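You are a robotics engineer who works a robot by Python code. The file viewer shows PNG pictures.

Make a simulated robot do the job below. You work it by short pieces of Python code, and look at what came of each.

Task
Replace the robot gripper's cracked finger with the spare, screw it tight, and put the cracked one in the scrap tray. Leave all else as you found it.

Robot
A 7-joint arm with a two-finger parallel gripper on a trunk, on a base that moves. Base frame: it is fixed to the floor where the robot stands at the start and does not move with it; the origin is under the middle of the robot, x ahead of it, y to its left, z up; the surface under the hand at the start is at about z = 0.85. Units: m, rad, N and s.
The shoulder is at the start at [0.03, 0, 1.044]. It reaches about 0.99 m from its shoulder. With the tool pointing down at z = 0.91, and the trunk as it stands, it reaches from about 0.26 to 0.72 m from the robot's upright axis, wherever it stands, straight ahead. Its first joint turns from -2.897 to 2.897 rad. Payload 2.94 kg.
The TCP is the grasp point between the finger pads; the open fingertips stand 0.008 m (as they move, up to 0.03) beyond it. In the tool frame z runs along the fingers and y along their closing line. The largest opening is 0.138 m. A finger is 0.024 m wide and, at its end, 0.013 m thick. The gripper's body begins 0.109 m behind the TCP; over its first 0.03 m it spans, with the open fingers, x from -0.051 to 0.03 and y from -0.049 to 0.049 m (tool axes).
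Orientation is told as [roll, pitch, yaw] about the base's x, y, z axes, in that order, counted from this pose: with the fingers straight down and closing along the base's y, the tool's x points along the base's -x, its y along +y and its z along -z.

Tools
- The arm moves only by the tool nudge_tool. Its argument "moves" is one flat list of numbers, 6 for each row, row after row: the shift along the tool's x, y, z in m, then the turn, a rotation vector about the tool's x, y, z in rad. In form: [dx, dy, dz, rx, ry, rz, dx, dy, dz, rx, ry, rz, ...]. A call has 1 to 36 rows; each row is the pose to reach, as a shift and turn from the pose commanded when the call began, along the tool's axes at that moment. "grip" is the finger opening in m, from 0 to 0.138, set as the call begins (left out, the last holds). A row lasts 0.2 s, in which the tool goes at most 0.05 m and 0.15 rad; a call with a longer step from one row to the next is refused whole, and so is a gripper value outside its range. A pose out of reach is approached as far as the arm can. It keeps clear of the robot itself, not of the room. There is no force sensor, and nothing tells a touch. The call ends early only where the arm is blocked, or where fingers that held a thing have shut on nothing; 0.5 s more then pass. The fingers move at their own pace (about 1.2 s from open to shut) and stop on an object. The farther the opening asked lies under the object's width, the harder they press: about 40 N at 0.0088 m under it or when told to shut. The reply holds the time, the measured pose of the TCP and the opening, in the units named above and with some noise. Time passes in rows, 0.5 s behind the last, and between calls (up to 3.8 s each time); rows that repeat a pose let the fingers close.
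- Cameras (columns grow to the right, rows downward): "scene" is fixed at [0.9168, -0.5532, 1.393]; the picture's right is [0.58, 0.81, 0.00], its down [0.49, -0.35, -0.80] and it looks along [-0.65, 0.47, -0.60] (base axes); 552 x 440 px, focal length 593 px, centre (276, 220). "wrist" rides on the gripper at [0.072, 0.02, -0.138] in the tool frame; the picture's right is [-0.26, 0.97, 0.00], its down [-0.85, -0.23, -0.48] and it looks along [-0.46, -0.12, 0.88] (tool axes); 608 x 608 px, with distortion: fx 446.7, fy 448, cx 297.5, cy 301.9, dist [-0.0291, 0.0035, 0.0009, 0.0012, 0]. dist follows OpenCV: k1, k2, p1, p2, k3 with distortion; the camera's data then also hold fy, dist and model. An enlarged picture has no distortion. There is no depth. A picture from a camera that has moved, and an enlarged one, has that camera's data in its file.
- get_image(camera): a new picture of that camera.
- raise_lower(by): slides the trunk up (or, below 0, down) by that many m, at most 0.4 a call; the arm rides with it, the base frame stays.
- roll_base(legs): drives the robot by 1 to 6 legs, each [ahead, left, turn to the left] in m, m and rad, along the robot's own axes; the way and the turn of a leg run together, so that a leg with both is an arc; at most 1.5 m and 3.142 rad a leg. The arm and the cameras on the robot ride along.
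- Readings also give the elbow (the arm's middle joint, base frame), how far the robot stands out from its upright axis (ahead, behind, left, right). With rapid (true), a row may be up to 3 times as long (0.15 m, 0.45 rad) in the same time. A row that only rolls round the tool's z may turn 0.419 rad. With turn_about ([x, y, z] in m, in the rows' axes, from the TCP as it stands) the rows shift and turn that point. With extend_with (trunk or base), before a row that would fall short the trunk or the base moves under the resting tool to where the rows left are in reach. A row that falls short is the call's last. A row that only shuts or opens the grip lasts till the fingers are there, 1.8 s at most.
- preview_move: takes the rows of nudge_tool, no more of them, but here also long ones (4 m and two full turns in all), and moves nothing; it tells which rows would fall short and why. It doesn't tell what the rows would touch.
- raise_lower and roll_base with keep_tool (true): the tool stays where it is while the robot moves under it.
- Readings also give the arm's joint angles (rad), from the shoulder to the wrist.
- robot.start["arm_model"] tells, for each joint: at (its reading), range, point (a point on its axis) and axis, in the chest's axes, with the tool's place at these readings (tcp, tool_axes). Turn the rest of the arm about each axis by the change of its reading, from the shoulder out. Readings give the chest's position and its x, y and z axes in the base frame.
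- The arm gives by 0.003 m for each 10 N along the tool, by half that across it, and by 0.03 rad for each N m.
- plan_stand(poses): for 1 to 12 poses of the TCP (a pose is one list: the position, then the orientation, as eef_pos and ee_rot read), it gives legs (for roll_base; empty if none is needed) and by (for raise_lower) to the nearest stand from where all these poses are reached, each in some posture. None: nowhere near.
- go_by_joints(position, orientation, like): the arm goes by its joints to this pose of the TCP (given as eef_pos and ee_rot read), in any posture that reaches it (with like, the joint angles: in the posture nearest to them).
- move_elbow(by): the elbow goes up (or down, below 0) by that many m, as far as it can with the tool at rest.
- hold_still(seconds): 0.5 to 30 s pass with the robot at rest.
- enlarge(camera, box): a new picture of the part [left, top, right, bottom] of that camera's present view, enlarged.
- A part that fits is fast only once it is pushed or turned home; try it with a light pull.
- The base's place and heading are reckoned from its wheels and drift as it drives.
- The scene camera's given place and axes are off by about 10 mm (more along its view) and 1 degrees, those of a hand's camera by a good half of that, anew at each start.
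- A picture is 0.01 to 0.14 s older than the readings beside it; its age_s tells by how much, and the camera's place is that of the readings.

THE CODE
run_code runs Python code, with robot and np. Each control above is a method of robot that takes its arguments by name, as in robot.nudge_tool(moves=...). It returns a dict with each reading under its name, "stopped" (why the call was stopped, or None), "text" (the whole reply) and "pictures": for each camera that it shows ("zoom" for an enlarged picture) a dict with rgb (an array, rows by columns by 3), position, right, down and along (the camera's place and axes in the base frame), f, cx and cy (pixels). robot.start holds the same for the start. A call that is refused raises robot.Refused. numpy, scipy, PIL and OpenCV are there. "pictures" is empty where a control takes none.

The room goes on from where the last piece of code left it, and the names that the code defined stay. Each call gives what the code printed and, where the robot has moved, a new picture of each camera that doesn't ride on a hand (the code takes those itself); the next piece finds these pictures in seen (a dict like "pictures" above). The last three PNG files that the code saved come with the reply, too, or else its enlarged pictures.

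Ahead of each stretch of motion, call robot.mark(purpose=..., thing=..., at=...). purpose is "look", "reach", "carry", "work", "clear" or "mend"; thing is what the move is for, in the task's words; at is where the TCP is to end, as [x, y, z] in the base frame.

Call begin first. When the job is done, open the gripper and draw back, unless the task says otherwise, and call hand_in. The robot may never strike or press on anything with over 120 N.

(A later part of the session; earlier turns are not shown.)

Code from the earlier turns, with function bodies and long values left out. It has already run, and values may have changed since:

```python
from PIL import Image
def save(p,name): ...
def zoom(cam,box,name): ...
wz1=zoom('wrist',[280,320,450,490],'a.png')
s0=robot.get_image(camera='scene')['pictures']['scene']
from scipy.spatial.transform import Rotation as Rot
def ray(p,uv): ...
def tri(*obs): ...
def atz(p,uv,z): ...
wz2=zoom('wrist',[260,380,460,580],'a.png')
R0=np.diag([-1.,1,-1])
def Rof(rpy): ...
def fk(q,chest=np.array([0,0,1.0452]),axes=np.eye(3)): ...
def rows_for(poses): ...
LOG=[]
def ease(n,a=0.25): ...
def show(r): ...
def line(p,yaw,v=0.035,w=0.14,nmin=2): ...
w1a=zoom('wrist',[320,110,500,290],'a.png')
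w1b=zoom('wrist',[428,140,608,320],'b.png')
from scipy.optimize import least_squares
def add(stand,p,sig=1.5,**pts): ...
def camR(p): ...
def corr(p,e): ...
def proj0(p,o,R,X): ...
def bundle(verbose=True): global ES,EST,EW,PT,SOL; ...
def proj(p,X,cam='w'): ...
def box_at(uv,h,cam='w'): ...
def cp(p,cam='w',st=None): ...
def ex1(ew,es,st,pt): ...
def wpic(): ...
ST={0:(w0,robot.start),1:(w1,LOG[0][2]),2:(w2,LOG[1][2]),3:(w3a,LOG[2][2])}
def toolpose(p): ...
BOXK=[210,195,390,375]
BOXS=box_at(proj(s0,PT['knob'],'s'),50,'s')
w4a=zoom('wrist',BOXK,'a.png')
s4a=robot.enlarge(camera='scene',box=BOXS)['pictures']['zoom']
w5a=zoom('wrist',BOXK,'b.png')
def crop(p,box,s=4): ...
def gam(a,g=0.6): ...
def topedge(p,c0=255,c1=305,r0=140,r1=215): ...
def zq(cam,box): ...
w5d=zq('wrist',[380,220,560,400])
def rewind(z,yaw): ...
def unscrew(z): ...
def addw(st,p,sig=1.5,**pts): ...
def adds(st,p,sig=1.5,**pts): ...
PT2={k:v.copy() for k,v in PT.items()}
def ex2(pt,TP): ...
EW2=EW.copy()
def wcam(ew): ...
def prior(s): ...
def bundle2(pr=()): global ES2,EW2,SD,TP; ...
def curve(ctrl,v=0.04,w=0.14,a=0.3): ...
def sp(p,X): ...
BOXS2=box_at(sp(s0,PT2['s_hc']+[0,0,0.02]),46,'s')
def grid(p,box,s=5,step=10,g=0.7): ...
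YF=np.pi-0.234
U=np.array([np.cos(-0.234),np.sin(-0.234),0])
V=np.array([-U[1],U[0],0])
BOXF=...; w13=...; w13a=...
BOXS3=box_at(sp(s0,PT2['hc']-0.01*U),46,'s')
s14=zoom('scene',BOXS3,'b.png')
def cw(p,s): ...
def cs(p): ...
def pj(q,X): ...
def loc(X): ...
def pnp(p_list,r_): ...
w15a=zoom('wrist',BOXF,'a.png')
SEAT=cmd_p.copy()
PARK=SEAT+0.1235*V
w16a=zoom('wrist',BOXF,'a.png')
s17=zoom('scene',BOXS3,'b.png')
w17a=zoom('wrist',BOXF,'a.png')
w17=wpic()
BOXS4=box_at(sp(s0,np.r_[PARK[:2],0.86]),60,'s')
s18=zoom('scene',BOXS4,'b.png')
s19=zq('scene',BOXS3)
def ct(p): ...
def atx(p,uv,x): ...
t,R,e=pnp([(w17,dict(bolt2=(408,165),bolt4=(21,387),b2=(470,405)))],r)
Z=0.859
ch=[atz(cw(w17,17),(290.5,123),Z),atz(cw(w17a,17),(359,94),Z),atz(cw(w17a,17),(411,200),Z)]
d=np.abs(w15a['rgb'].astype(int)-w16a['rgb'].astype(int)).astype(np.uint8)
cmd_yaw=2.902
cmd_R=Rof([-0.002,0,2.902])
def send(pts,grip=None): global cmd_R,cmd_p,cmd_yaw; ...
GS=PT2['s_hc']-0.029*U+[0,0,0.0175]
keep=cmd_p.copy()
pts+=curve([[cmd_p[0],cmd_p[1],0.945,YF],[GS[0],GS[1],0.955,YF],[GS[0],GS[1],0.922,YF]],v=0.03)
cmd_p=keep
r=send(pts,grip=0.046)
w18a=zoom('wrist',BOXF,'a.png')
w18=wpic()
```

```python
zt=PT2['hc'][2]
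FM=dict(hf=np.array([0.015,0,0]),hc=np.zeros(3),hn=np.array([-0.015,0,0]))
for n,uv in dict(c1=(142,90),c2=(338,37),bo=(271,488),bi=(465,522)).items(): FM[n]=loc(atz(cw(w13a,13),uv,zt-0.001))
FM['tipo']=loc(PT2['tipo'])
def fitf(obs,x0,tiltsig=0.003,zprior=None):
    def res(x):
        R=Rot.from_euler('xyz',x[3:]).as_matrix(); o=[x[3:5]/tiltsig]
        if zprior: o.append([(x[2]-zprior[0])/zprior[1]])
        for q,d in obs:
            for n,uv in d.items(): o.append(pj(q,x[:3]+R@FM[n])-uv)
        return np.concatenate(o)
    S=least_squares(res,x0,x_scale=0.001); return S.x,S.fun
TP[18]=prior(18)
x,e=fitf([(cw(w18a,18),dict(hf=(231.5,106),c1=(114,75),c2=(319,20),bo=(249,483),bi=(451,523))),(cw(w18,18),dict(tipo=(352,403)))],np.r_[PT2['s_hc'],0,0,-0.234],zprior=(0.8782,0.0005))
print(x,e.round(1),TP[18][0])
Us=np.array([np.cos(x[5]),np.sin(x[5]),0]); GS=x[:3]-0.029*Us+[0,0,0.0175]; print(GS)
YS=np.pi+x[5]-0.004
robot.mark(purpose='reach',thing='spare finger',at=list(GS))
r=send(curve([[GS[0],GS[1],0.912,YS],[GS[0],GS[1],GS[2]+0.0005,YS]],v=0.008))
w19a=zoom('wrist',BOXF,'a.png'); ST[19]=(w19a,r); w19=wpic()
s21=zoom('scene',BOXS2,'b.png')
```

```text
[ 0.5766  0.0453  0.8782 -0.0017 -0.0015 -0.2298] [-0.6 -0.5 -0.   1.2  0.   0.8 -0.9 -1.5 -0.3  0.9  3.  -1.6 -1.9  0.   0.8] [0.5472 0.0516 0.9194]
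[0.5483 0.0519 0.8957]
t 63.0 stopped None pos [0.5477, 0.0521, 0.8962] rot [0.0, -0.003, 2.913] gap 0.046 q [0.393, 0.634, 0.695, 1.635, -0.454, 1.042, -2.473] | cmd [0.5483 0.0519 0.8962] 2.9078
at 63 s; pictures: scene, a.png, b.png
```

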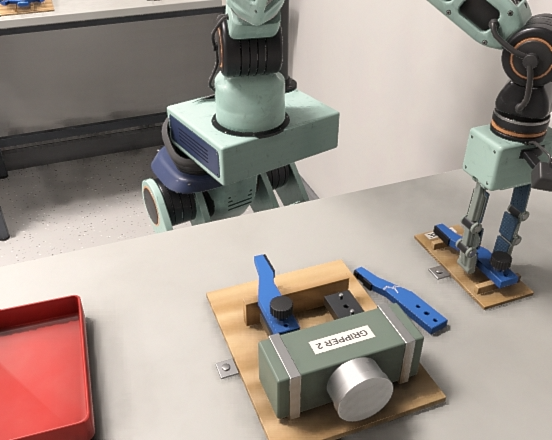

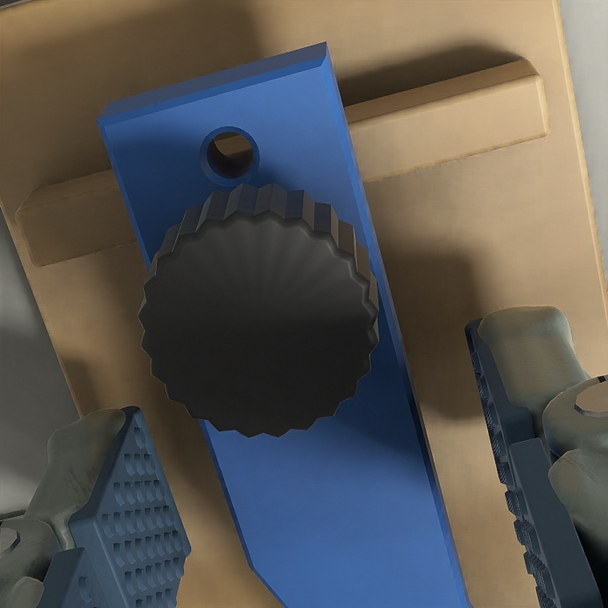

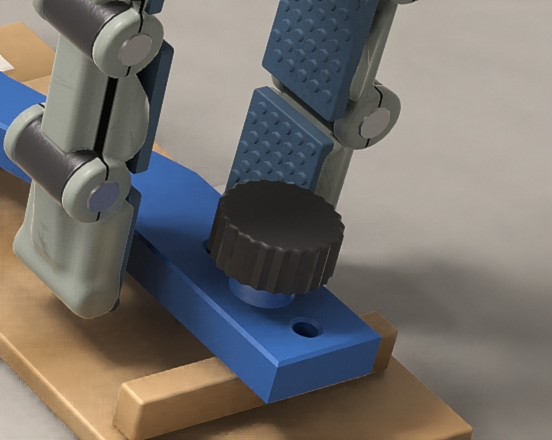

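```python
r=send([np.r_[cmd_p-[0,0,0.0004],cmd_yaw]],grip=0.0)
w20a=zq('wrist',BOXF); ST[20]=(w20a,r); w20=wpic()
robot.mark(purpose='carry',thing='spare finger',at=[0.4999,-0.1753,0.9235])
r=send(line(cmd_p+[0,0,0.016],cmd_yaw,v=0.006))
w21a=zoom('wrist',BOXF,'a.png'); ST[21]=(w21a,r); w21=wpic(); w21b=zoom('wrist',[280,330,440,490],'c.png')
s22=zoom('scene',BOXS2,'b.png')
```

```text
t 63.7 stopped None pos [0.547, 0.0529, 0.8969] rot [0.0, -0.003, 2.913] gap 0.0277 q [0.393, 0.632, 0.695, 1.639, -0.454, 1.04, -2.471] | cmd [0.5483 0.0519 0.8958] 2.9078
t 64.8 stopped None pos [0.5469, 0.054, 0.9122] rot [0.0, -0.003, 2.913] gap 0.0277 q [0.4, 0.613, 0.707, 1.621, -0.438, 1.075, -2.482] | cmd [0.5483 0.0519 0.9118] 2.9078
at 65 s; pictures: scene, a.png, c.png, b.png
```

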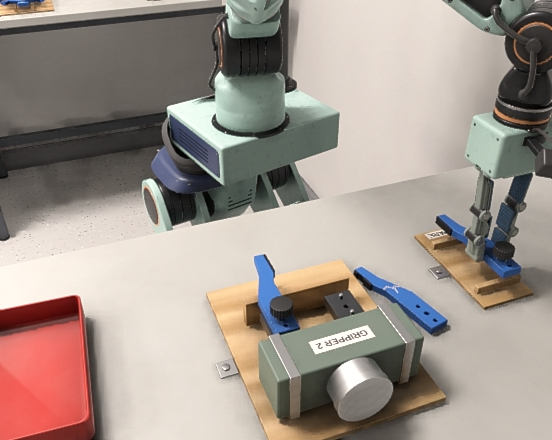

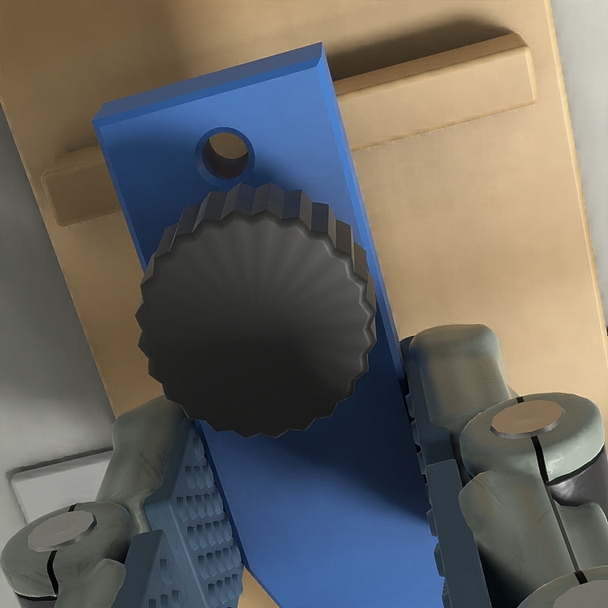

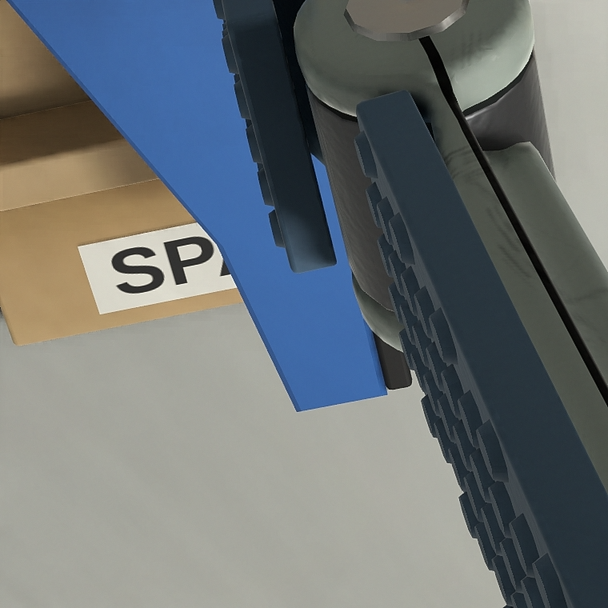

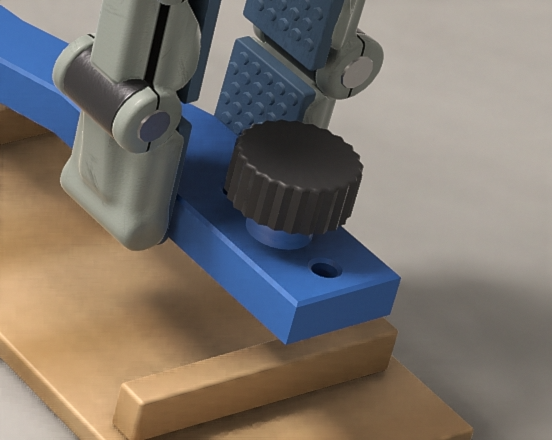

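```python
TP[21]=prior(21); TP[16]=prior(16); TP[15]=prior(15)
def inhand(st,obs):
    t,R=TP[st]; x0=np.r_[t+R@np.array([0.029,0,0.018]),0,0,Rot.from_matrix(R@R0).as_euler('xyz')[2]-np.pi]
    x,e=fitf(obs,x0,tiltsig=0.01); Rf=Rot.from_euler('xyz',x[3:]).as_matrix(); print('world',x,e.round(1))
    a,A=R.T@(x[:3]-t),R.T@Rf; print('in hand',a,Rot.from_matrix(np.diag([1,-1,-1])@A).as_euler('xyz')); return a,A
FM['tipo']=loc(atz(cw(w5d,5),(440,471),zt-0.0005))
WOBS=dict(hf=(225,156.5),c1=(93,121),c2=(325,57),bo=(246,567))
HA,HR=inhand(21,[(cw(w21a,21),WOBS),(cw(w21b,21),dict(tipo=(297,412))),(cs(s22),dict(hf=(326,268),c2=(296,308),c1=(400,278)))])
_=inhand(16,[(cw(w16a,16),dict(hf=(228,164),hc=(263.5,280),hn=(296,386.5),c1=(99,129),c2=(326,66),bo=(251,569))),(cs(s17),dict(hf=(345,230),hc=(310,182),hn=(275,135),c2=(300,277),c1=(430,241)))])
GT=PT2['hc']-Rof([0,0,YF])@HA; print(GT)
robot.mark(purpose='carry',thing='spare finger',at=list(GT))
pts=curve([[0.544,0.035,0.945,YF],[0.515,-0.11,0.950,YF],[GT[0]-0.0005,GT[1],0.950,YF+0.003],[GT[0]-0.0005,GT[1],0.9405,YF+0.003]],v=0.02,a=0.35)
r=send(pts)
w22a=zoom('wrist',BOXF,'a.png'); ST[22]=(w22a,r); w22=wpic(); save(w22,'c.png')
s23=zoom('scene',BOXS3,'b.png')
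```

```text
world [ 0.575   0.0477  0.8938  0.0012  0.008  -0.2302] [ 0.1  0.8  2.4 -1.2  2.4 -1.1 -2.5  2.5  1.   1.9 -0.3 -0.5  1.4  0.7  1.5 -0.2  2.5  0.6]
in hand [ 0.0287 -0.0001  0.0184] [ 0.0026  0.0059 -0.0014]
world [ 0.528  -0.18    0.923   0.0058 -0.0057 -0.2359] [ 0.6 -0.6  3.1 -0.7  2.4 -0.6  1.9 -0.1  1.2 -0.3 -0.9  2.5  0.4  1.   3.1  0.1  2.9  0.2  3.9  0.9  1.3 -0.5  1.7  0.3]
in hand [ 0.0275 -0.      0.0197] [ 0.0019 -0.0055  0.0015]
[ 0.5001 -0.1754  0.924 ]
t 68.7 stopped None pos [0.4987, -0.1761, 0.94] rot [0.0, -0.003, 2.913] gap 0.0277 q [0.869, 0.517, 0.691, 1.662, -0.363, 1.098, -2.986] | cmd [ 0.4996 -0.1754  0.9405] 2.9106
at 69 s; pictures: scene, a.png, c.png, b.png
```

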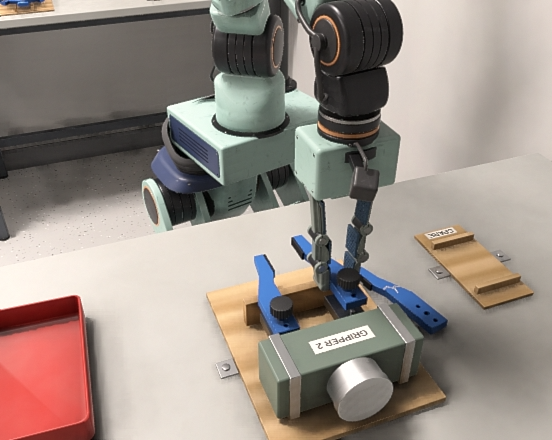

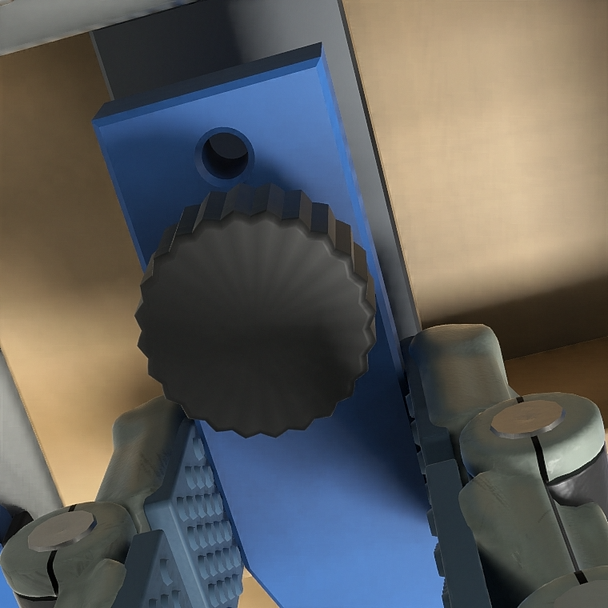

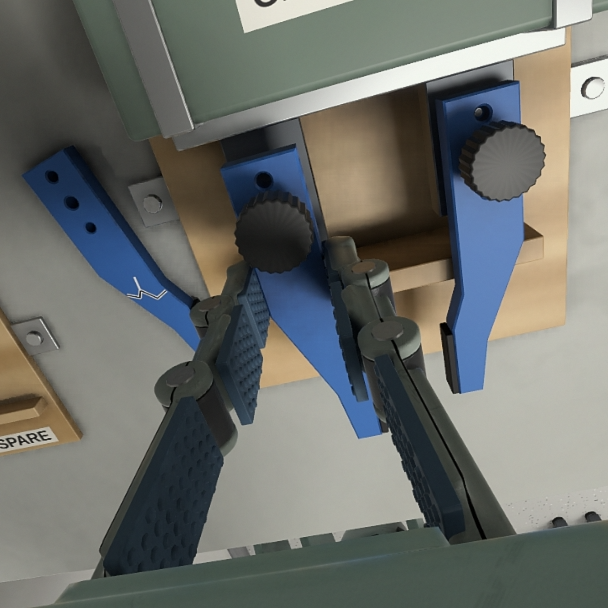

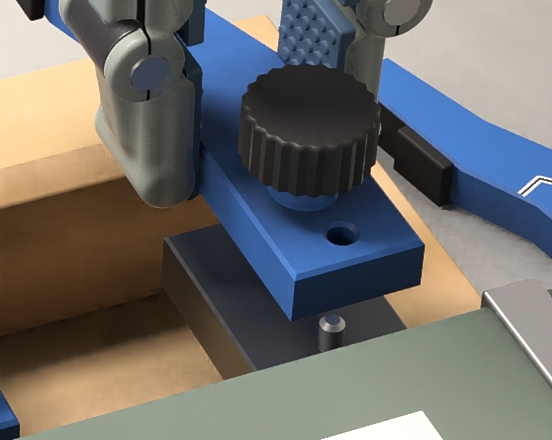

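```python
w22b=zoom('wrist',[430,60,608,238],'a.png'); w22c=zoom('wrist',[100,10,320,230],'b.png'); w22d=zoom('wrist',[340,290,520,470],'c.png')
```

```text
at 69 s; pictures: a.png, b.png, c.png
```

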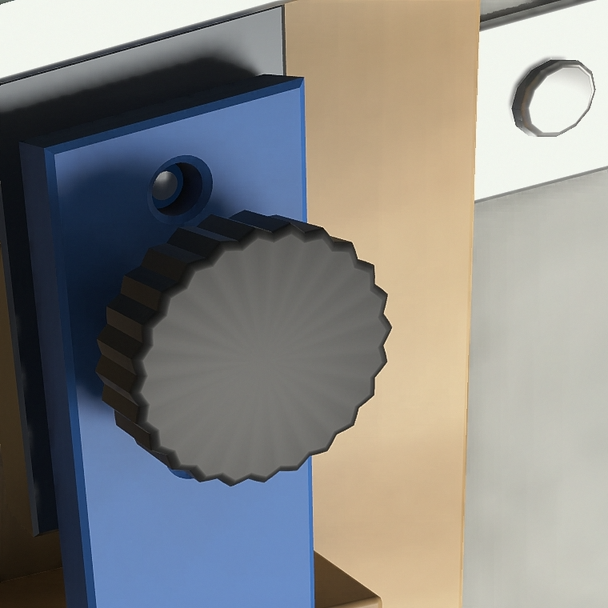

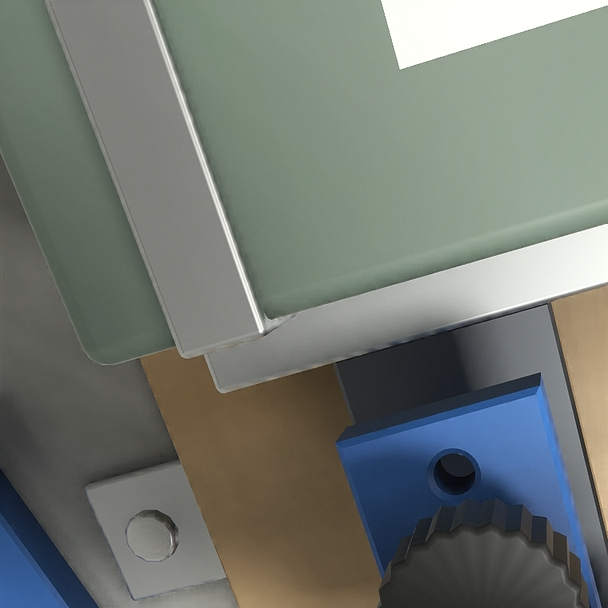

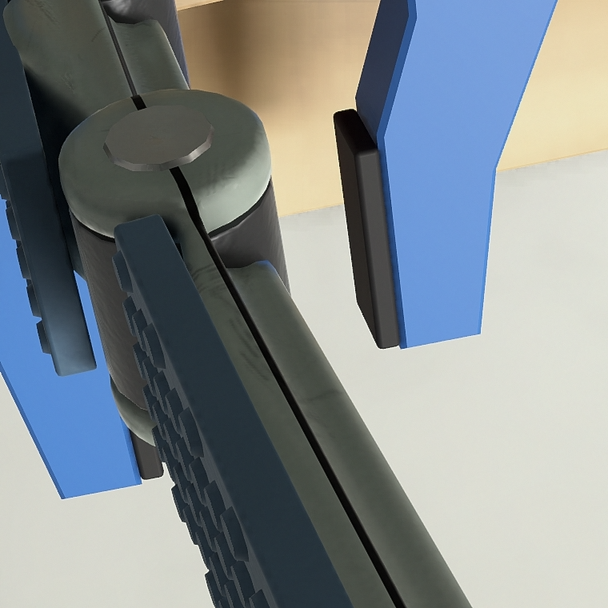

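```python
t,R,e=pnp([(w22b,dict(hfg=(180,190),knobg=(262,355),bolt1=(561,99))),(w22c,dict(lab2=(400,69),sR1=(263,333),bolt2=(149,538))),(w22d,dict(tipgo=(480,333),tipgi=(406,347)))],r)
TP[22]=(t,R); print(t,Rot.from_matrix(R@R0).as_euler('xyz'),e.round(1))
print('from hand',loc(t+R@HA),Rot.from_matrix(R@HR).as_euler('xyz'))
# scene bias from the seated old finger
bias={n:pj(cs(s14),PT2['hc']+FM[n][0]*U+FM[n][1]*V+[0,0,FM[n][2]])-np.array(uv) for n,uv in dict(hf=(333,301),c2=(288,348),c1=(417,313)).items()}; print(bias)
x,e=fitf([(cw(w22a,22),WOBS),(cw(w22d,22),dict(tipo=(62,499))),(cs(s23),{n:np.array(uv)+bias[n] for n,uv in dict(hf=(341,234),c2=(296,281),c1=(425,245)).items()})],np.r_[t+R@HA,0,0,-0.234],tiltsig=0.01)
print('fit',loc(x[:3]),x[3:],e.round(1))
xo,e=fitf([(cw(w13a,13),dict(hf=(256.5,120),hn=(312.5,320),c1=(142,90),c2=(338,37),bo=(271,488))),(cw(w13,13),dict(tipo=(357,401.5)))],np.r_[PT2['hc'],0,0,-0.234]);print('old seated',loc(xo[:3]),xo[3:])
d=PT2['hf']-PT2['hfg']; print('fixture yaw',-np.arctan2(d[0],d[1]))
print('pins',loc(atz(cs(s19),np.array((332,321))+bias['hf'],zt-0.0042)),loc(atz(cs(s19),np.array((264.5,225.5))+bias['hf'],zt-0.0042)))
```

```text
[ 0.5    -0.1758  0.9405] [ 0.0009 -0.0005  2.9116] [-0.1 -1.5  1.4  1.3  0.2  1.2 -1.2  0.3  0.6 -0.2 -0.7 -0.8  0.9 -0.  -1.9 -1.2]
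from hand [-0.     -0.0002  0.0164] [ 0.0017  0.0064 -0.2313]
{'hf': array([0.9981, 0.0963]), 'c2': array([-0.2864, -0.2282]), 'c1': array([-0.5544, -0.3264])}
fit [ 0.0004 -0.0003  0.0179] [-0.0047 -0.0038 -0.2307] [-0.5 -0.4  1.  -1.5 -0.4 -1.8 -3.   1.3  0.5  2.7 -0.1 -0.8 -1.5 -0.2 -1.9 -0.6 -0.2  0.8]
old seated [-0.     -0.     -0.0001] [ 0.0002 -0.0002 -0.234 ]
fixture yaw -0.23297803593474514
pins [ 0.0161 -0.0004 -0.0042] [-0.0136 -0.0005 -0.0042]
at 69 s; pictures: none, as the robot has not moved
```

```python
r=send(line([0.4997,-0.1750,0.9275],YF+0.001,v=0.003))
w23a=zoom('wrist',BOXF,'a.png'); ST[23]=(w23a,r)
s24=zoom('scene',BOXS3,'b.png')
```

```text
t 70.3 stopped None pos [0.4988, -0.1748, 0.9274] rot [0.001, -0.001, 2.912] gap 0.0277 q [0.864, 0.531, 0.684, 1.681, -0.375, 1.066, -2.976] | cmd [ 0.4997 -0.175   0.9275] 2.9086
at 70 s; pictures: scene, a.png, b.png
```

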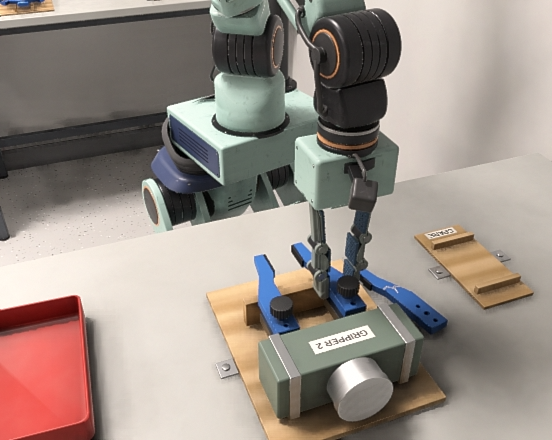

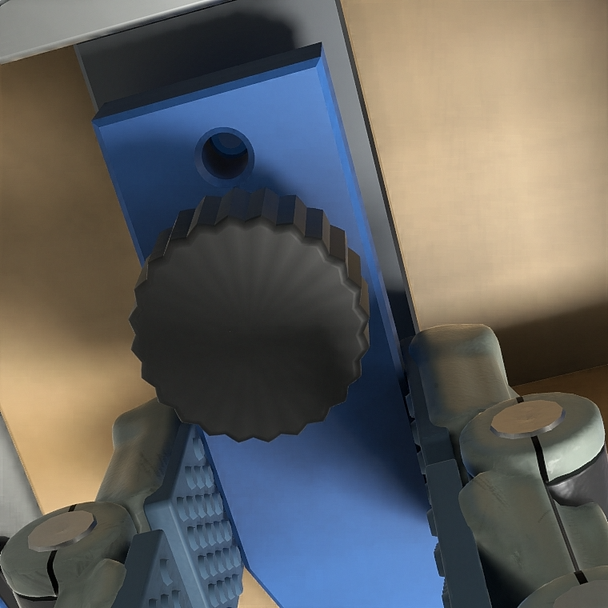

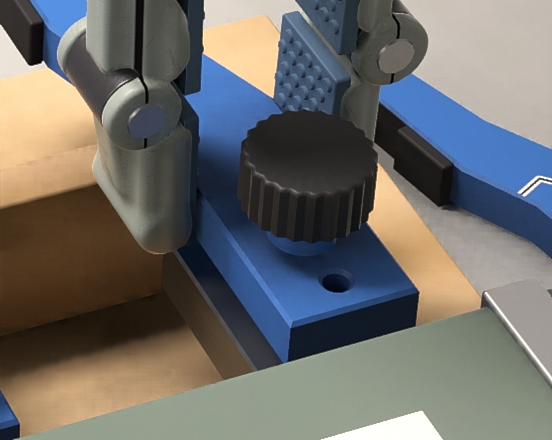

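```python
robot.mark(purpose='work',thing='spare finger',at=[0.4997,-0.1753,0.9225])
r=send(line([0.4997,-0.1753,0.9210],YF+0.001,v=0.003))
w24a=zoom('wrist',BOXF,'a.png'); ST[24]=(w24a,r)
s25=zoom('scene',BOXS3,'b.png')
s25k=zq('scene',BOXS); print('rise',(180.68-topedge(s25k))/3.543)
```

```text
t 71.1 stopped None pos [0.4998, -0.1756, 0.9249] rot [-0.001, 0.001, 2.912] gap 0.0277 q [0.864, 0.536, 0.682, 1.686, -0.377, 1.056, -2.976] | cmd [ 0.4997 -0.1753  0.921 ] 2.9086
rise 9.997563353038666
at 71 s; pictures: scene, a.png, b.png
```

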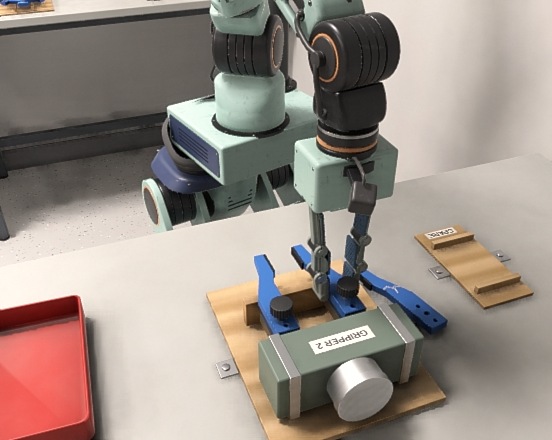

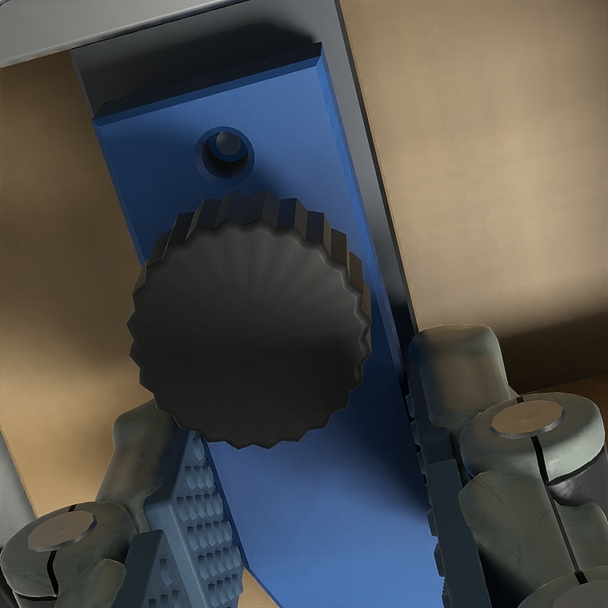

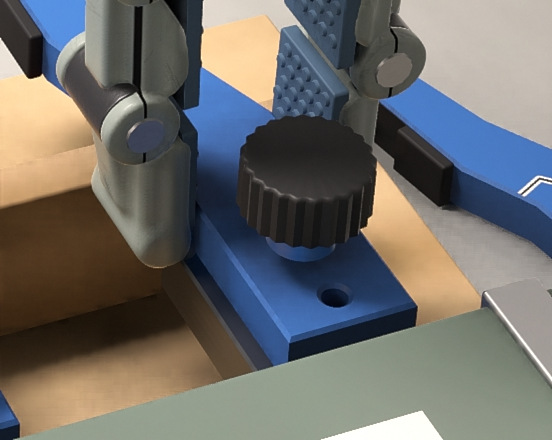

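```python
print('knob',loc(tri((cw(w24a,24) if 24 in TP else cp(w24a),(250,336)),(cs(s25),(306,152)))[0]))
robot.mark(purpose='clear',thing='spare finger',at=[0.4997,-0.1753,0.925])
r=send([np.r_[0.4997,-0.1753,0.9245,cmd_yaw]],grip=0.040)
robot.mark(purpose='reach',thing='thumb screw',at=[0.5281,-0.182,0.9465])
r=send(curve([[0.5005,-0.1755,0.9465,2.88],[0.5278,-0.1819,0.9465,2.85]],v=0.016))
w25a=zoom('wrist',BOXK,'a.png'); ST[25]=(w25a,r); w25=wpic(); save(w25,'c.png')
s26=zoom('scene',BOXS,'b.png'); print('rise',(180.68-topedge(s26))/3.543)
```

```text
knob [ 0.0015 -0.0006  0.0274]
t 71.8 stopped None pos [0.4997, -0.1758, 0.9247] rot [-0.001, 0.001, 2.912] gap 0.0399 q [0.866, 0.534, 0.682, 1.688, -0.377, 1.056, -2.976] | cmd [ 0.4997 -0.1753  0.9245] 2.9086
t 73.1 stopped None pos [0.5281, -0.184, 0.9452] rot [-0.003, -0.005, 2.857] gap 0.0399 q [0.812, 0.586, 0.665, 1.529, -0.375, 1.164, -2.934] | cmd [ 0.5278 -0.1819  0.9465] 2.85
rise 3.8896875080152147
at 73 s; pictures: scene, a.png, c.png, b.png
```

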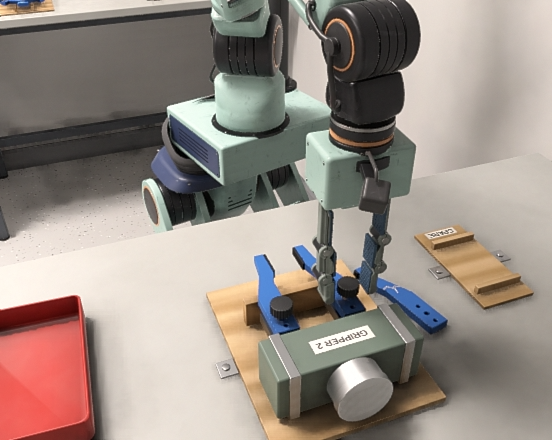

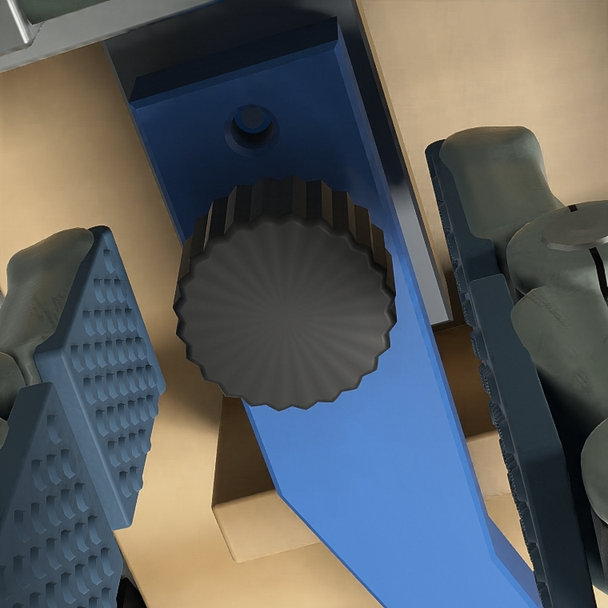

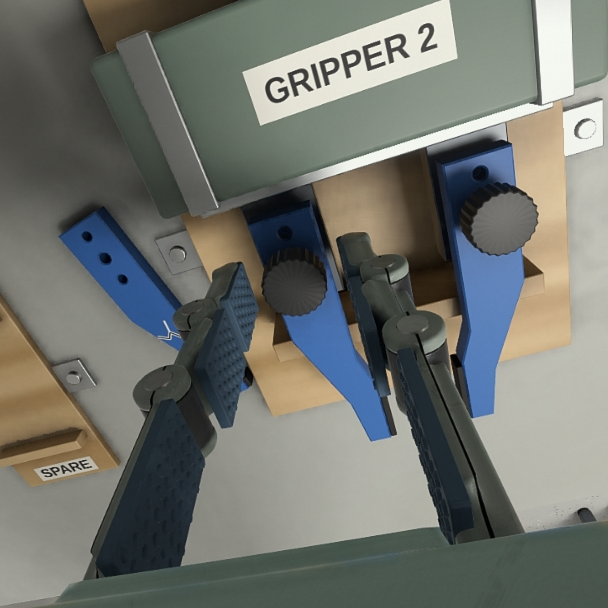

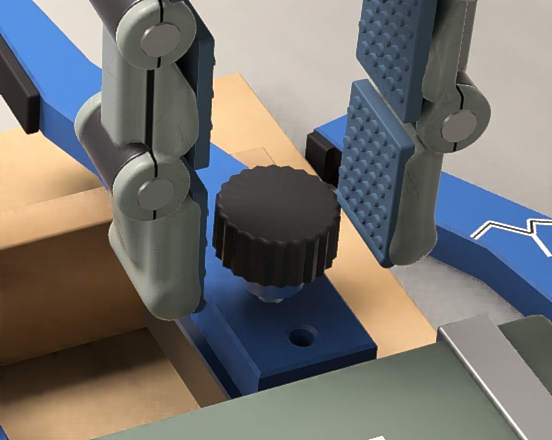

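```python
KX,KY=0.5278,-0.1816
robot.mark(purpose='work',thing='thumb screw',at=[0.5281,-0.182,0.944])
r=send([[KX,KY,0.9462,2.85]],grip=0.0)
wa=zq('wrist',BOXK)
pts=line([KX,KY,0.9430],-3.5,w=0.36)
for i,p in enumerate(pts): p[2]=0.9462-0.0018*min(1,(i+1)/2)-0.0012*(2.85-p[3])/6.35
r=send(pts)
wb=zq('wrist',BOXK); Image.fromarray(gam(np.hstack([wa['rgb'],wb['rgb']]),0.75)).save('a.png')
s27=zoom('scene',BOXS,'b.png'); print('rise',(180.68-topedge(s27))/3.543)
```

```text
t 73.8 stopped None pos [0.5281, -0.1837, 0.945] rot [-0.003, -0.005, 2.857] gap 0.0263 q [0.812, 0.585, 0.665, 1.531, -0.375, 1.164, -2.932] | cmd [ 0.5278 -0.1816  0.9462] 2.85
t 78.5 stopped None pos [0.5262, -0.1827, 0.9447] rot [0.0, 0.002, 2.788] gap 0.0263 q [-0.11, 0.581, -0.661, 1.543, 0.38, 1.148, 2.866] | cmd [ 0.5278 -0.1816  0.9432] -3.5
rise 2.838532797765656
at 79 s; pictures: scene, a.png, b.png
```

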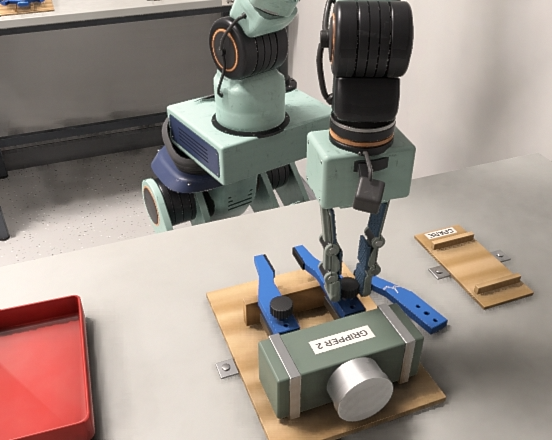

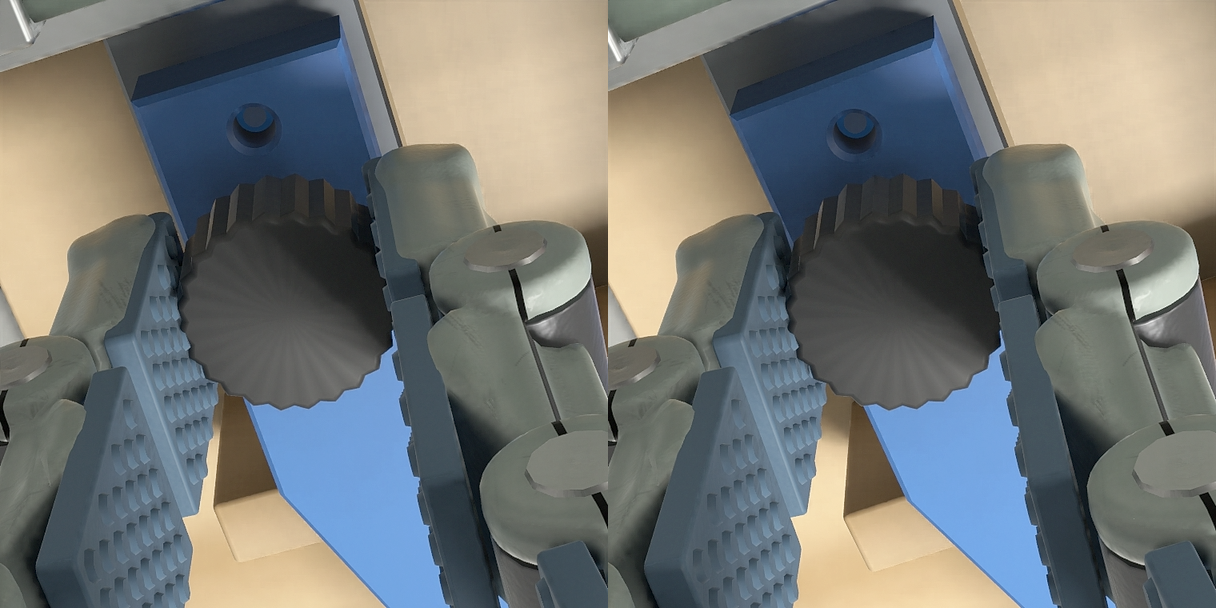

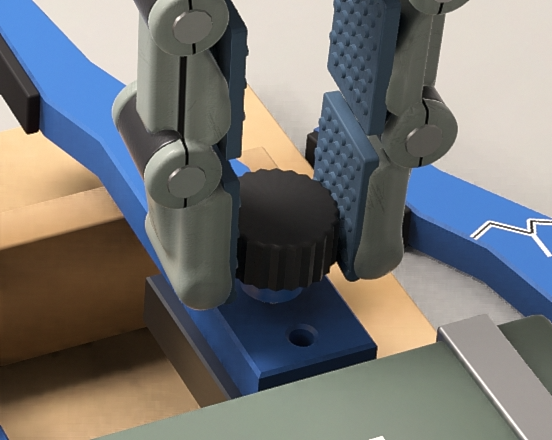

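```python
robot.mark(purpose='work',thing='thumb screw',at=[0.5281,-0.182,0.9425])
def rise(): return (180.68-topedge(zq('scene',BOXS)))/3.543
for z in (0.9447,0.9437):
    r=rewind(z,2.85)
    if r['stopped']: break
    print('open',rise())
    r=send([np.r_[cmd_p,cmd_yaw]],grip=0.0); wa=zq('wrist',BOXK)
    r=send(line([KX+0.0004,KY,z-0.0014],-3.5,w=0.40))
    print('rise',rise())
    if r['stopped']: break
wb=zq('wrist',BOXK); Image.fromarray(gam(np.hstack([wa['rgb'],wb['rgb']]),0.75)).save('a.png')
s28=zoom('scene',BOXS,'b.png')
```

```text
t 83.3 stopped None pos [0.5283, -0.1826, 0.9449] rot [0.003, -0.002, 2.857] gap 0.0362 q [0.806, 0.583, 0.66, 1.538, -0.382, 1.155, -2.927] | cmd [ 0.5278 -0.1816  0.9447] 2.85
open 2.8432108170418595
t 84.1 stopped None pos [0.5281, -0.1829, 0.9448] rot [0.003, -0.002, 2.857] gap 0.0258 q [0.806, 0.583, 0.66, 1.538, -0.382, 1.155, -2.927] | cmd [ 0.5278 -0.1816  0.9447] 2.85
t 88.5 stopped None pos [0.5277, -0.1826, 0.9433] rot [0.001, -0.001, 2.79] gap 0.0258 q [-0.11, 0.585, -0.663, 1.539, 0.382, 1.15, 2.864] | cmd [ 0.5282 -0.1816  0.9433] -3.5
rise 1.80984620811292
t 93.4 stopped None pos [0.5277, -0.1824, 0.9429] rot [-0.003, 0.0, 2.861] gap 0.0363 q [0.815, 0.586, 0.668, 1.538, -0.382, 1.154, -2.93] | cmd [ 0.5278 -0.1816  0.9437] 2.85
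open 1.8109552101545374
t 94.1 stopped None pos [0.5279, -0.1827, 0.9428] rot [0.0, 0.0, 2.851] gap 0.0255 q [0.812, 0.586, 0.665, 1.538, -0.382, 1.152, -2.92] | cmd [ 0.5278 -0.1816  0.9437] 2.85
t 98.5 stopped None pos [0.5287, -0.1823, 0.9414] rot [0.001, 0.001, 2.784] gap 0.0255 q [-0.11, 0.585, -0.661, 1.545, 0.382, 1.145, 2.869] | cmd [ 0.5282 -0.1816  0.9423] -3.5
rise 0.8340483461736354
at 98 s; pictures: scene, a.png, b.png
```

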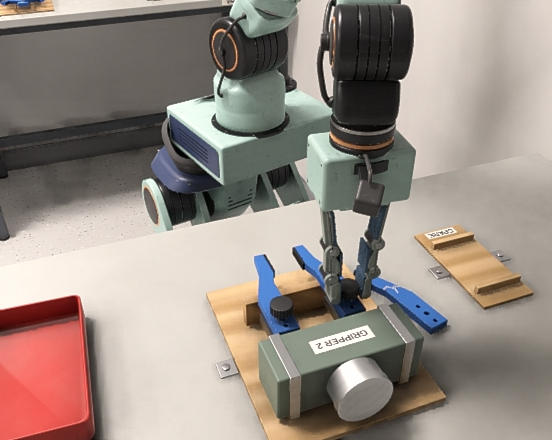

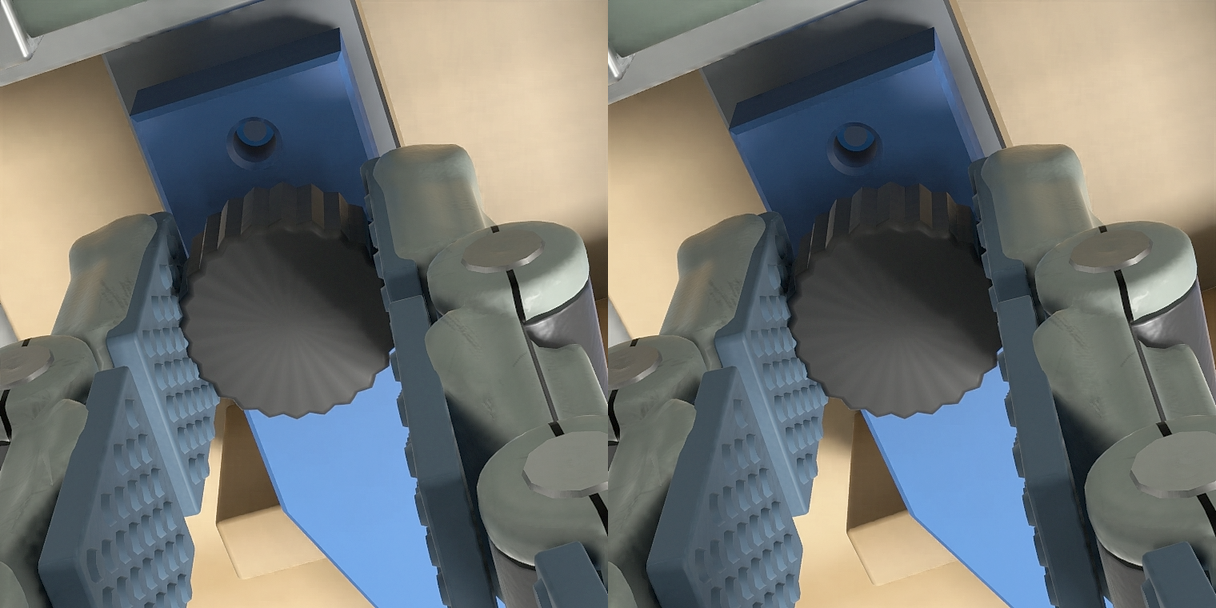

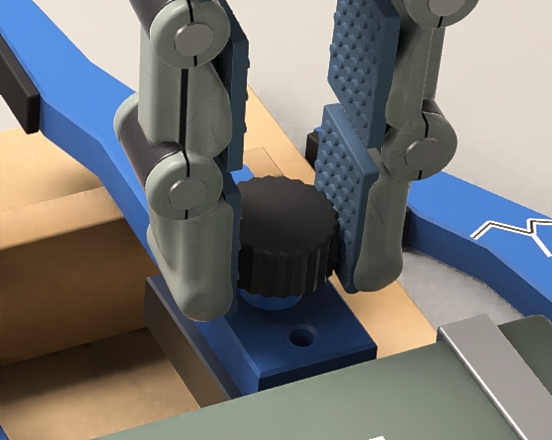

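```python
from scipy.ndimage import map_coordinates, gaussian_filter
def phase(p,zk=0.016,N=24):
    q=ct(p); c=atz(q,(288,322),zk)
    a0=atz(q,(290,415),zk)-c; a0=np.arctan2(a0[1],a0[0])
    th=a0+np.linspace(-0.8,0.8,240); rs=np.linspace(0.0112,0.015,80)
    X=c+np.stack([np.outer(np.cos(th),rs),np.outer(np.sin(th),rs),np.zeros((240,80))],-1)
    uv=pj(q,X); g=gaussian_filter(p['rgb'].astype(float).max(2),0.8)
    I=map_coordinates(g,[uv[...,1],uv[...,0]],order=1); rr=rs[np.argmax(np.gradient(I,axis=1),1)]
    A=np.c_[np.ones(240),np.cos(th),np.sin(th),np.cos(N*th),np.sin(N*th)]; k=np.linalg.lstsq(A,rr,rcond=None)[0]
    return round(float(np.arctan2(k[4],k[3])/N),4),round(float(np.hypot(k[3],k[4])*1000),3)
print([(N,phase(wb,N=N)) for N in (22,23,24,25,26)],phase(wa),phase(w4a),phase(w5a))
robot.mark(purpose='work',thing='thumb screw',at=[0.5281,-0.182,0.9415])
r=rewind(0.9428,2.92)
r=send([np.r_[cmd_p,cmd_yaw]],grip=0.0); wa=zq('wrist',BOXK); print(phase(wa))
r=send(line([KX+0.0003,KY-0.0002,0.9418],-2.1,w=0.40))
wb=zq('wrist',BOXK); print(phase(wb),rise()); Image.fromarray(gam(np.hstack([wa['rgb'],wb['rgb']]),0.75)).save('a.png')
s29=zoom('scene',BOXS,'b.png')
```

```text
[(22, (-0.1244, 0.104)), (23, (0.0311, 0.216)), (24, (-0.0887, 0.301)), (25, (0.052, 0.313)), (26, (-0.0592, 0.257))] (-0.0837, 0.256) (0.0683, 0.286) (0.0684, 0.298)
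t 103.5 stopped None pos [0.5279, -0.1816, 0.9441] rot [0.001, -0.003, 2.926] gap 0.0355 q [0.82, 0.593, 0.682, 1.536, -0.394, 1.159, -2.986] | cmd [ 0.5278 -0.1816  0.9428] 2.92
t 104.3 stopped None pos [0.5287, -0.1814, 0.9428] rot [0.002, -0.003, 2.924] gap 0.0255 q [0.82, 0.593, 0.681, 1.536, -0.396, 1.159, -2.986] | cmd [ 0.5278 -0.1816  0.9428] 2.92
(0.0867, 0.307)
t 107.9 stopped None pos [0.5288, -0.1824, 0.9413] rot [0.0, -0.001, -2.098] gap 0.0255 q [0.077, 0.529, -0.384, 1.543, 0.213, 1.112, 1.59] | cmd [ 0.5281 -0.1818  0.9418] -2.1
(0.0756, 0.316) 5.383495395299186
at 108 s; pictures: scene, a.png, b.png
```

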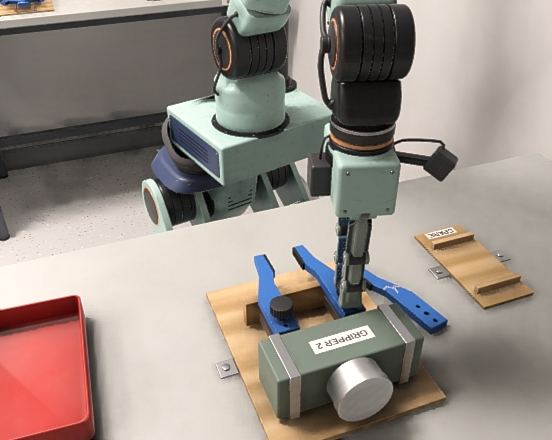

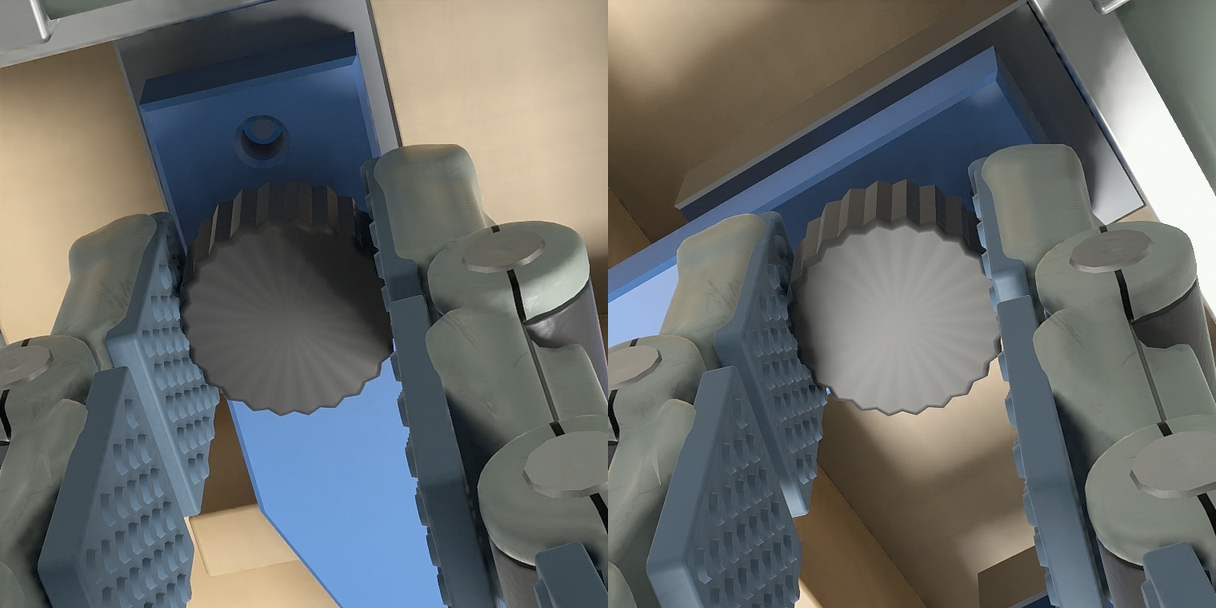

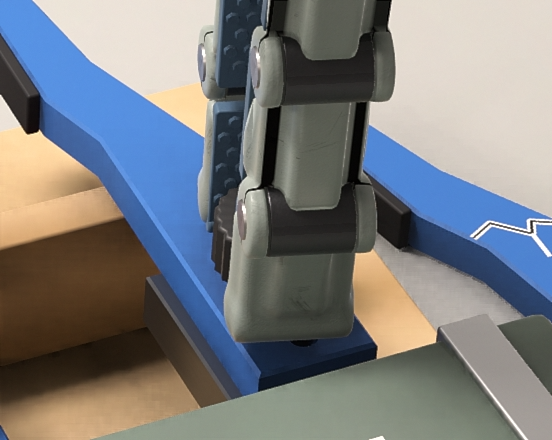

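```python
ph0=phase(wb)[0]; pics=[wb]
def wrap(a,P): return (a+P/2)%P-P/2
for i in range(8):
    r=send([np.r_[cmd_p[:2],0.9416,cmd_yaw-0.18]])
    p=zq('wrist',BOXK); pics.append(p); ph=phase(p)
    lag=wrap(r['ee_rot'][2]-cmd_yaw,2*np.pi); dph=wrap(ph[0]-ph0,2*np.pi/24)
    print('   lag',round(lag,4),'phase',ph,'d',round(dph,4))
    if r['stopped'] or abs(dph)>0.04 or lag>0.03: break
Image.fromarray(gam(np.hstack([p['rgb'][130:450,140:440] for p in pics[-4:]]),0.75)).save('a.png')
s30=zoom('scene',BOXS,'b.png')
```

```text
t 108.4 stopped None pos [0.5287, -0.1824, 0.9413] rot [-0.001, 0.002, -2.273] gap 0.0255 q [0.052, 0.534, -0.421, 1.543, 0.234, 1.115, 1.749] | cmd [ 0.5281 -0.1818  0.9416] -2.28
   lag 0.007 phase (0.0748, 0.41) d -0.0008
t 108.9 stopped None pos [0.5287, -0.1824, 0.9413] rot [0.0, 0.0, -2.459] gap 0.0255 q [0.045, 0.538, -0.429, 1.543, 0.241, 1.114, 1.93] | cmd [ 0.5281 -0.1818  0.9416] -2.46
   lag 0.001 phase (0.0717, 0.432) d -0.0039
t 109.4 stopped None pos [0.5287, -0.1824, 0.9413] rot [0.0, 0.003, -2.635] gap 0.0255 q [0.019, 0.543, -0.468, 1.543, 0.264, 1.119, 2.089] | cmd [ 0.5281 -0.1818  0.9416] -2.64
   lag 0.005 phase (0.0527, 0.137) d -0.0229
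t 109.9 stopped None pos [0.5287, -0.1823, 0.9412] rot [-0.001, 0.002, -2.819] gap 0.0255 q [-0.007, 0.55, -0.508, 1.543, 0.288, 1.122, 2.255] | cmd [ 0.5281 -0.1818  0.9416] -2.82
   lag 0.001 phase (0.0935, 0.349) d 0.0179
t 110.4 stopped None pos [0.5287, -0.1823, 0.9412] rot [0.001, 0.003, -2.994] gap 0.0255 q [-0.033, 0.559, -0.546, 1.543, 0.311, 1.127, 2.414] | cmd [ 0.5281 -0.1818  0.9416] -3.0
   lag 0.006 phase (0.0748, 0.293) d -0.0008
t 110.9 stopped None pos [0.5287, -0.1823, 0.9412] rot [-0.001, -0.001, 3.108] gap 0.0255 q [-0.061, 0.567, -0.586, 1.545, 0.335, 1.133, 2.58] | cmd [ 0.5281 -0.1818  0.9416] -3.18
   lag 0.0048 phase (0.074, 0.293) d -0.0016
t 111.4 stopped None pos [0.5287, -0.1823, 0.9412] rot [0.001, -0.001, 2.932] gap 0.0255 q [-0.086, 0.576, -0.625, 1.545, 0.36, 1.138, 2.735] | cmd [ 0.5281 -0.1818  0.9416] -3.36
   lag 0.0088 phase (0.0733, 0.293) d -0.0023
t 112.2 stopped None pos [0.5288, -0.1822, 0.9411] rot [0.001, 0.001, 2.753] gap 0.0255 q [-0.113, 0.588, -0.665, 1.543, 0.384, 1.145, 2.901] | cmd [ 0.5281 -0.1818  0.9416] -3.54
   lag 0.0098 phase (0.0633, 0.26) d -0.0123
at 112 s; pictures: scene, a.png, b.png
```

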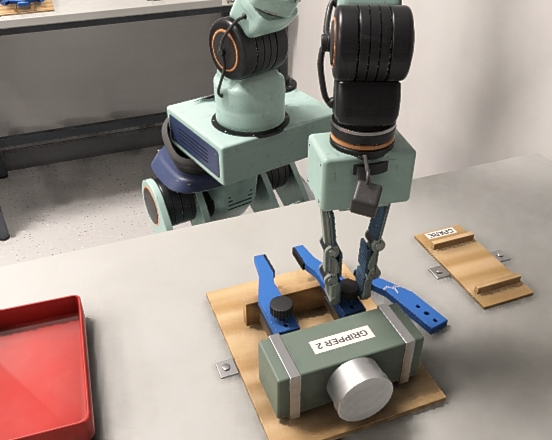

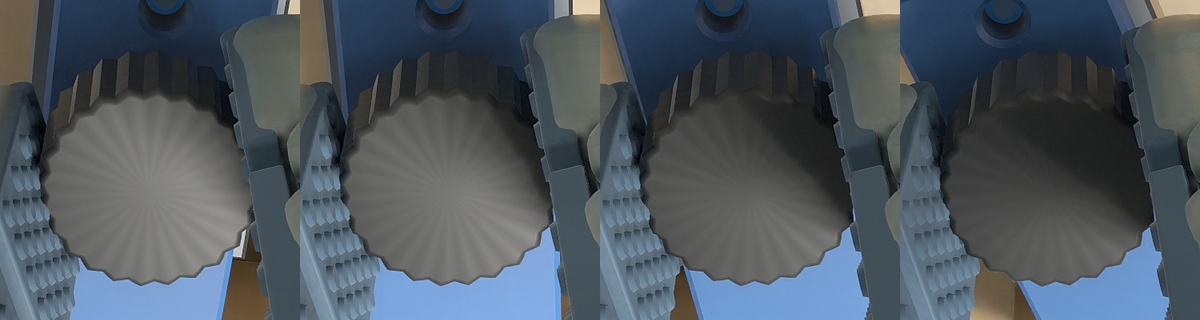

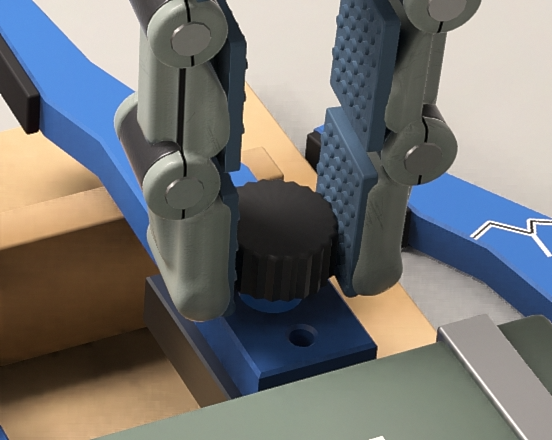

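```python
print('rise',rise()); print(r['text'])
r=send([np.r_[cmd_p[:2],0.9414,cmd_yaw-0.08],np.r_[cmd_p[:2],0.9414,cmd_yaw-0.16]])
p=zq('wrist',BOXK); pics.append(p); ph=phase(p)
print('lag',wrap(r['ee_rot'][2]-cmd_yaw,2*np.pi),ph,wrap(ph[0]-ph0,2*np.pi/24),'rise',rise()); print(r['text'])
Image.fromarray(gam(np.hstack([crop(p,[130,130,450,450],2) for p in pics[-3:]]),0.75)).save('a.png')
s31=zq('scene',BOXS)
Image.fromarray(gam(np.hstack([crop(p,[205,165,355,355],3) for p in (s4a,s30,s31)]))).save('b.png')
```

```text
rise -0.021575795971318656
clock: 112.2
eef_pos: [0.5288, -0.1822, 0.9411]
ee_rot: [0.001, 0.001, 2.753]
finger_gap: 0.0255
joint angles: [-0.113, 0.588, -0.665, 1.543, 0.384, 1.145, 2.901]
elbow: [0.2521, 0.0047, 1.3292]
joints allow a turn about the tool's z of: [0.524, -6.283]
trunk travel left (down, up): [-0.265, 0.189]
robot x, y, heading: [0.0017, 0.0029, -0.003]
stands out: [0.611, 0.283, 0.283, 0.283]
chest position: [-0.0001, -0.0005, 1.045]
chest axes: [[1.0, -0.0001, 0.0001], [0.0001, 1.0, 0.0003], [-0.0001, -0.0003, 1.0]]
t 112.9 stopped None pos [0.5289, -0.1822, 0.941] rot [0.004, 0.0, 2.598] gap 0.0251 q [-0.178, 0.618, -0.768, 1.543, 0.449, 1.166, 3.009] | cmd [ 0.5281 -0.1818  0.9414] -3.7
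lag 0.014814692820415587 (0.0237, 0.287) -0.0519 rise 0.033053114583235677
clock: 112.9
eef_pos: [0.5289, -0.1822, 0.941]
ee_rot: [0.004, 0.0, 2.598]
finger_gap: 0.0251
joint angles: [-0.178, 0.618, -0.768, 1.543, 0.449, 1.166, 3.009]
elbow: [0.2564, 0.0153, 1.321]
joints allow a turn about the tool's z of: [0.349, -6.283]
trunk travel left (down, up): [-0.265, 0.189]
robot x, y, heading: [0.0017, 0.0029, -0.003]
stands out: [0.602, 0.283, 0.283, 0.283]
chest position: [-0.001, -0.0008, 1.0447]
chest axes: [[1.0, -0.0001, 0.0], [0.0001, 1.0, 0.0005], [0.0, -0.0005, 1.0]]
at 113 s; pictures: scene, a.png, b.png
```

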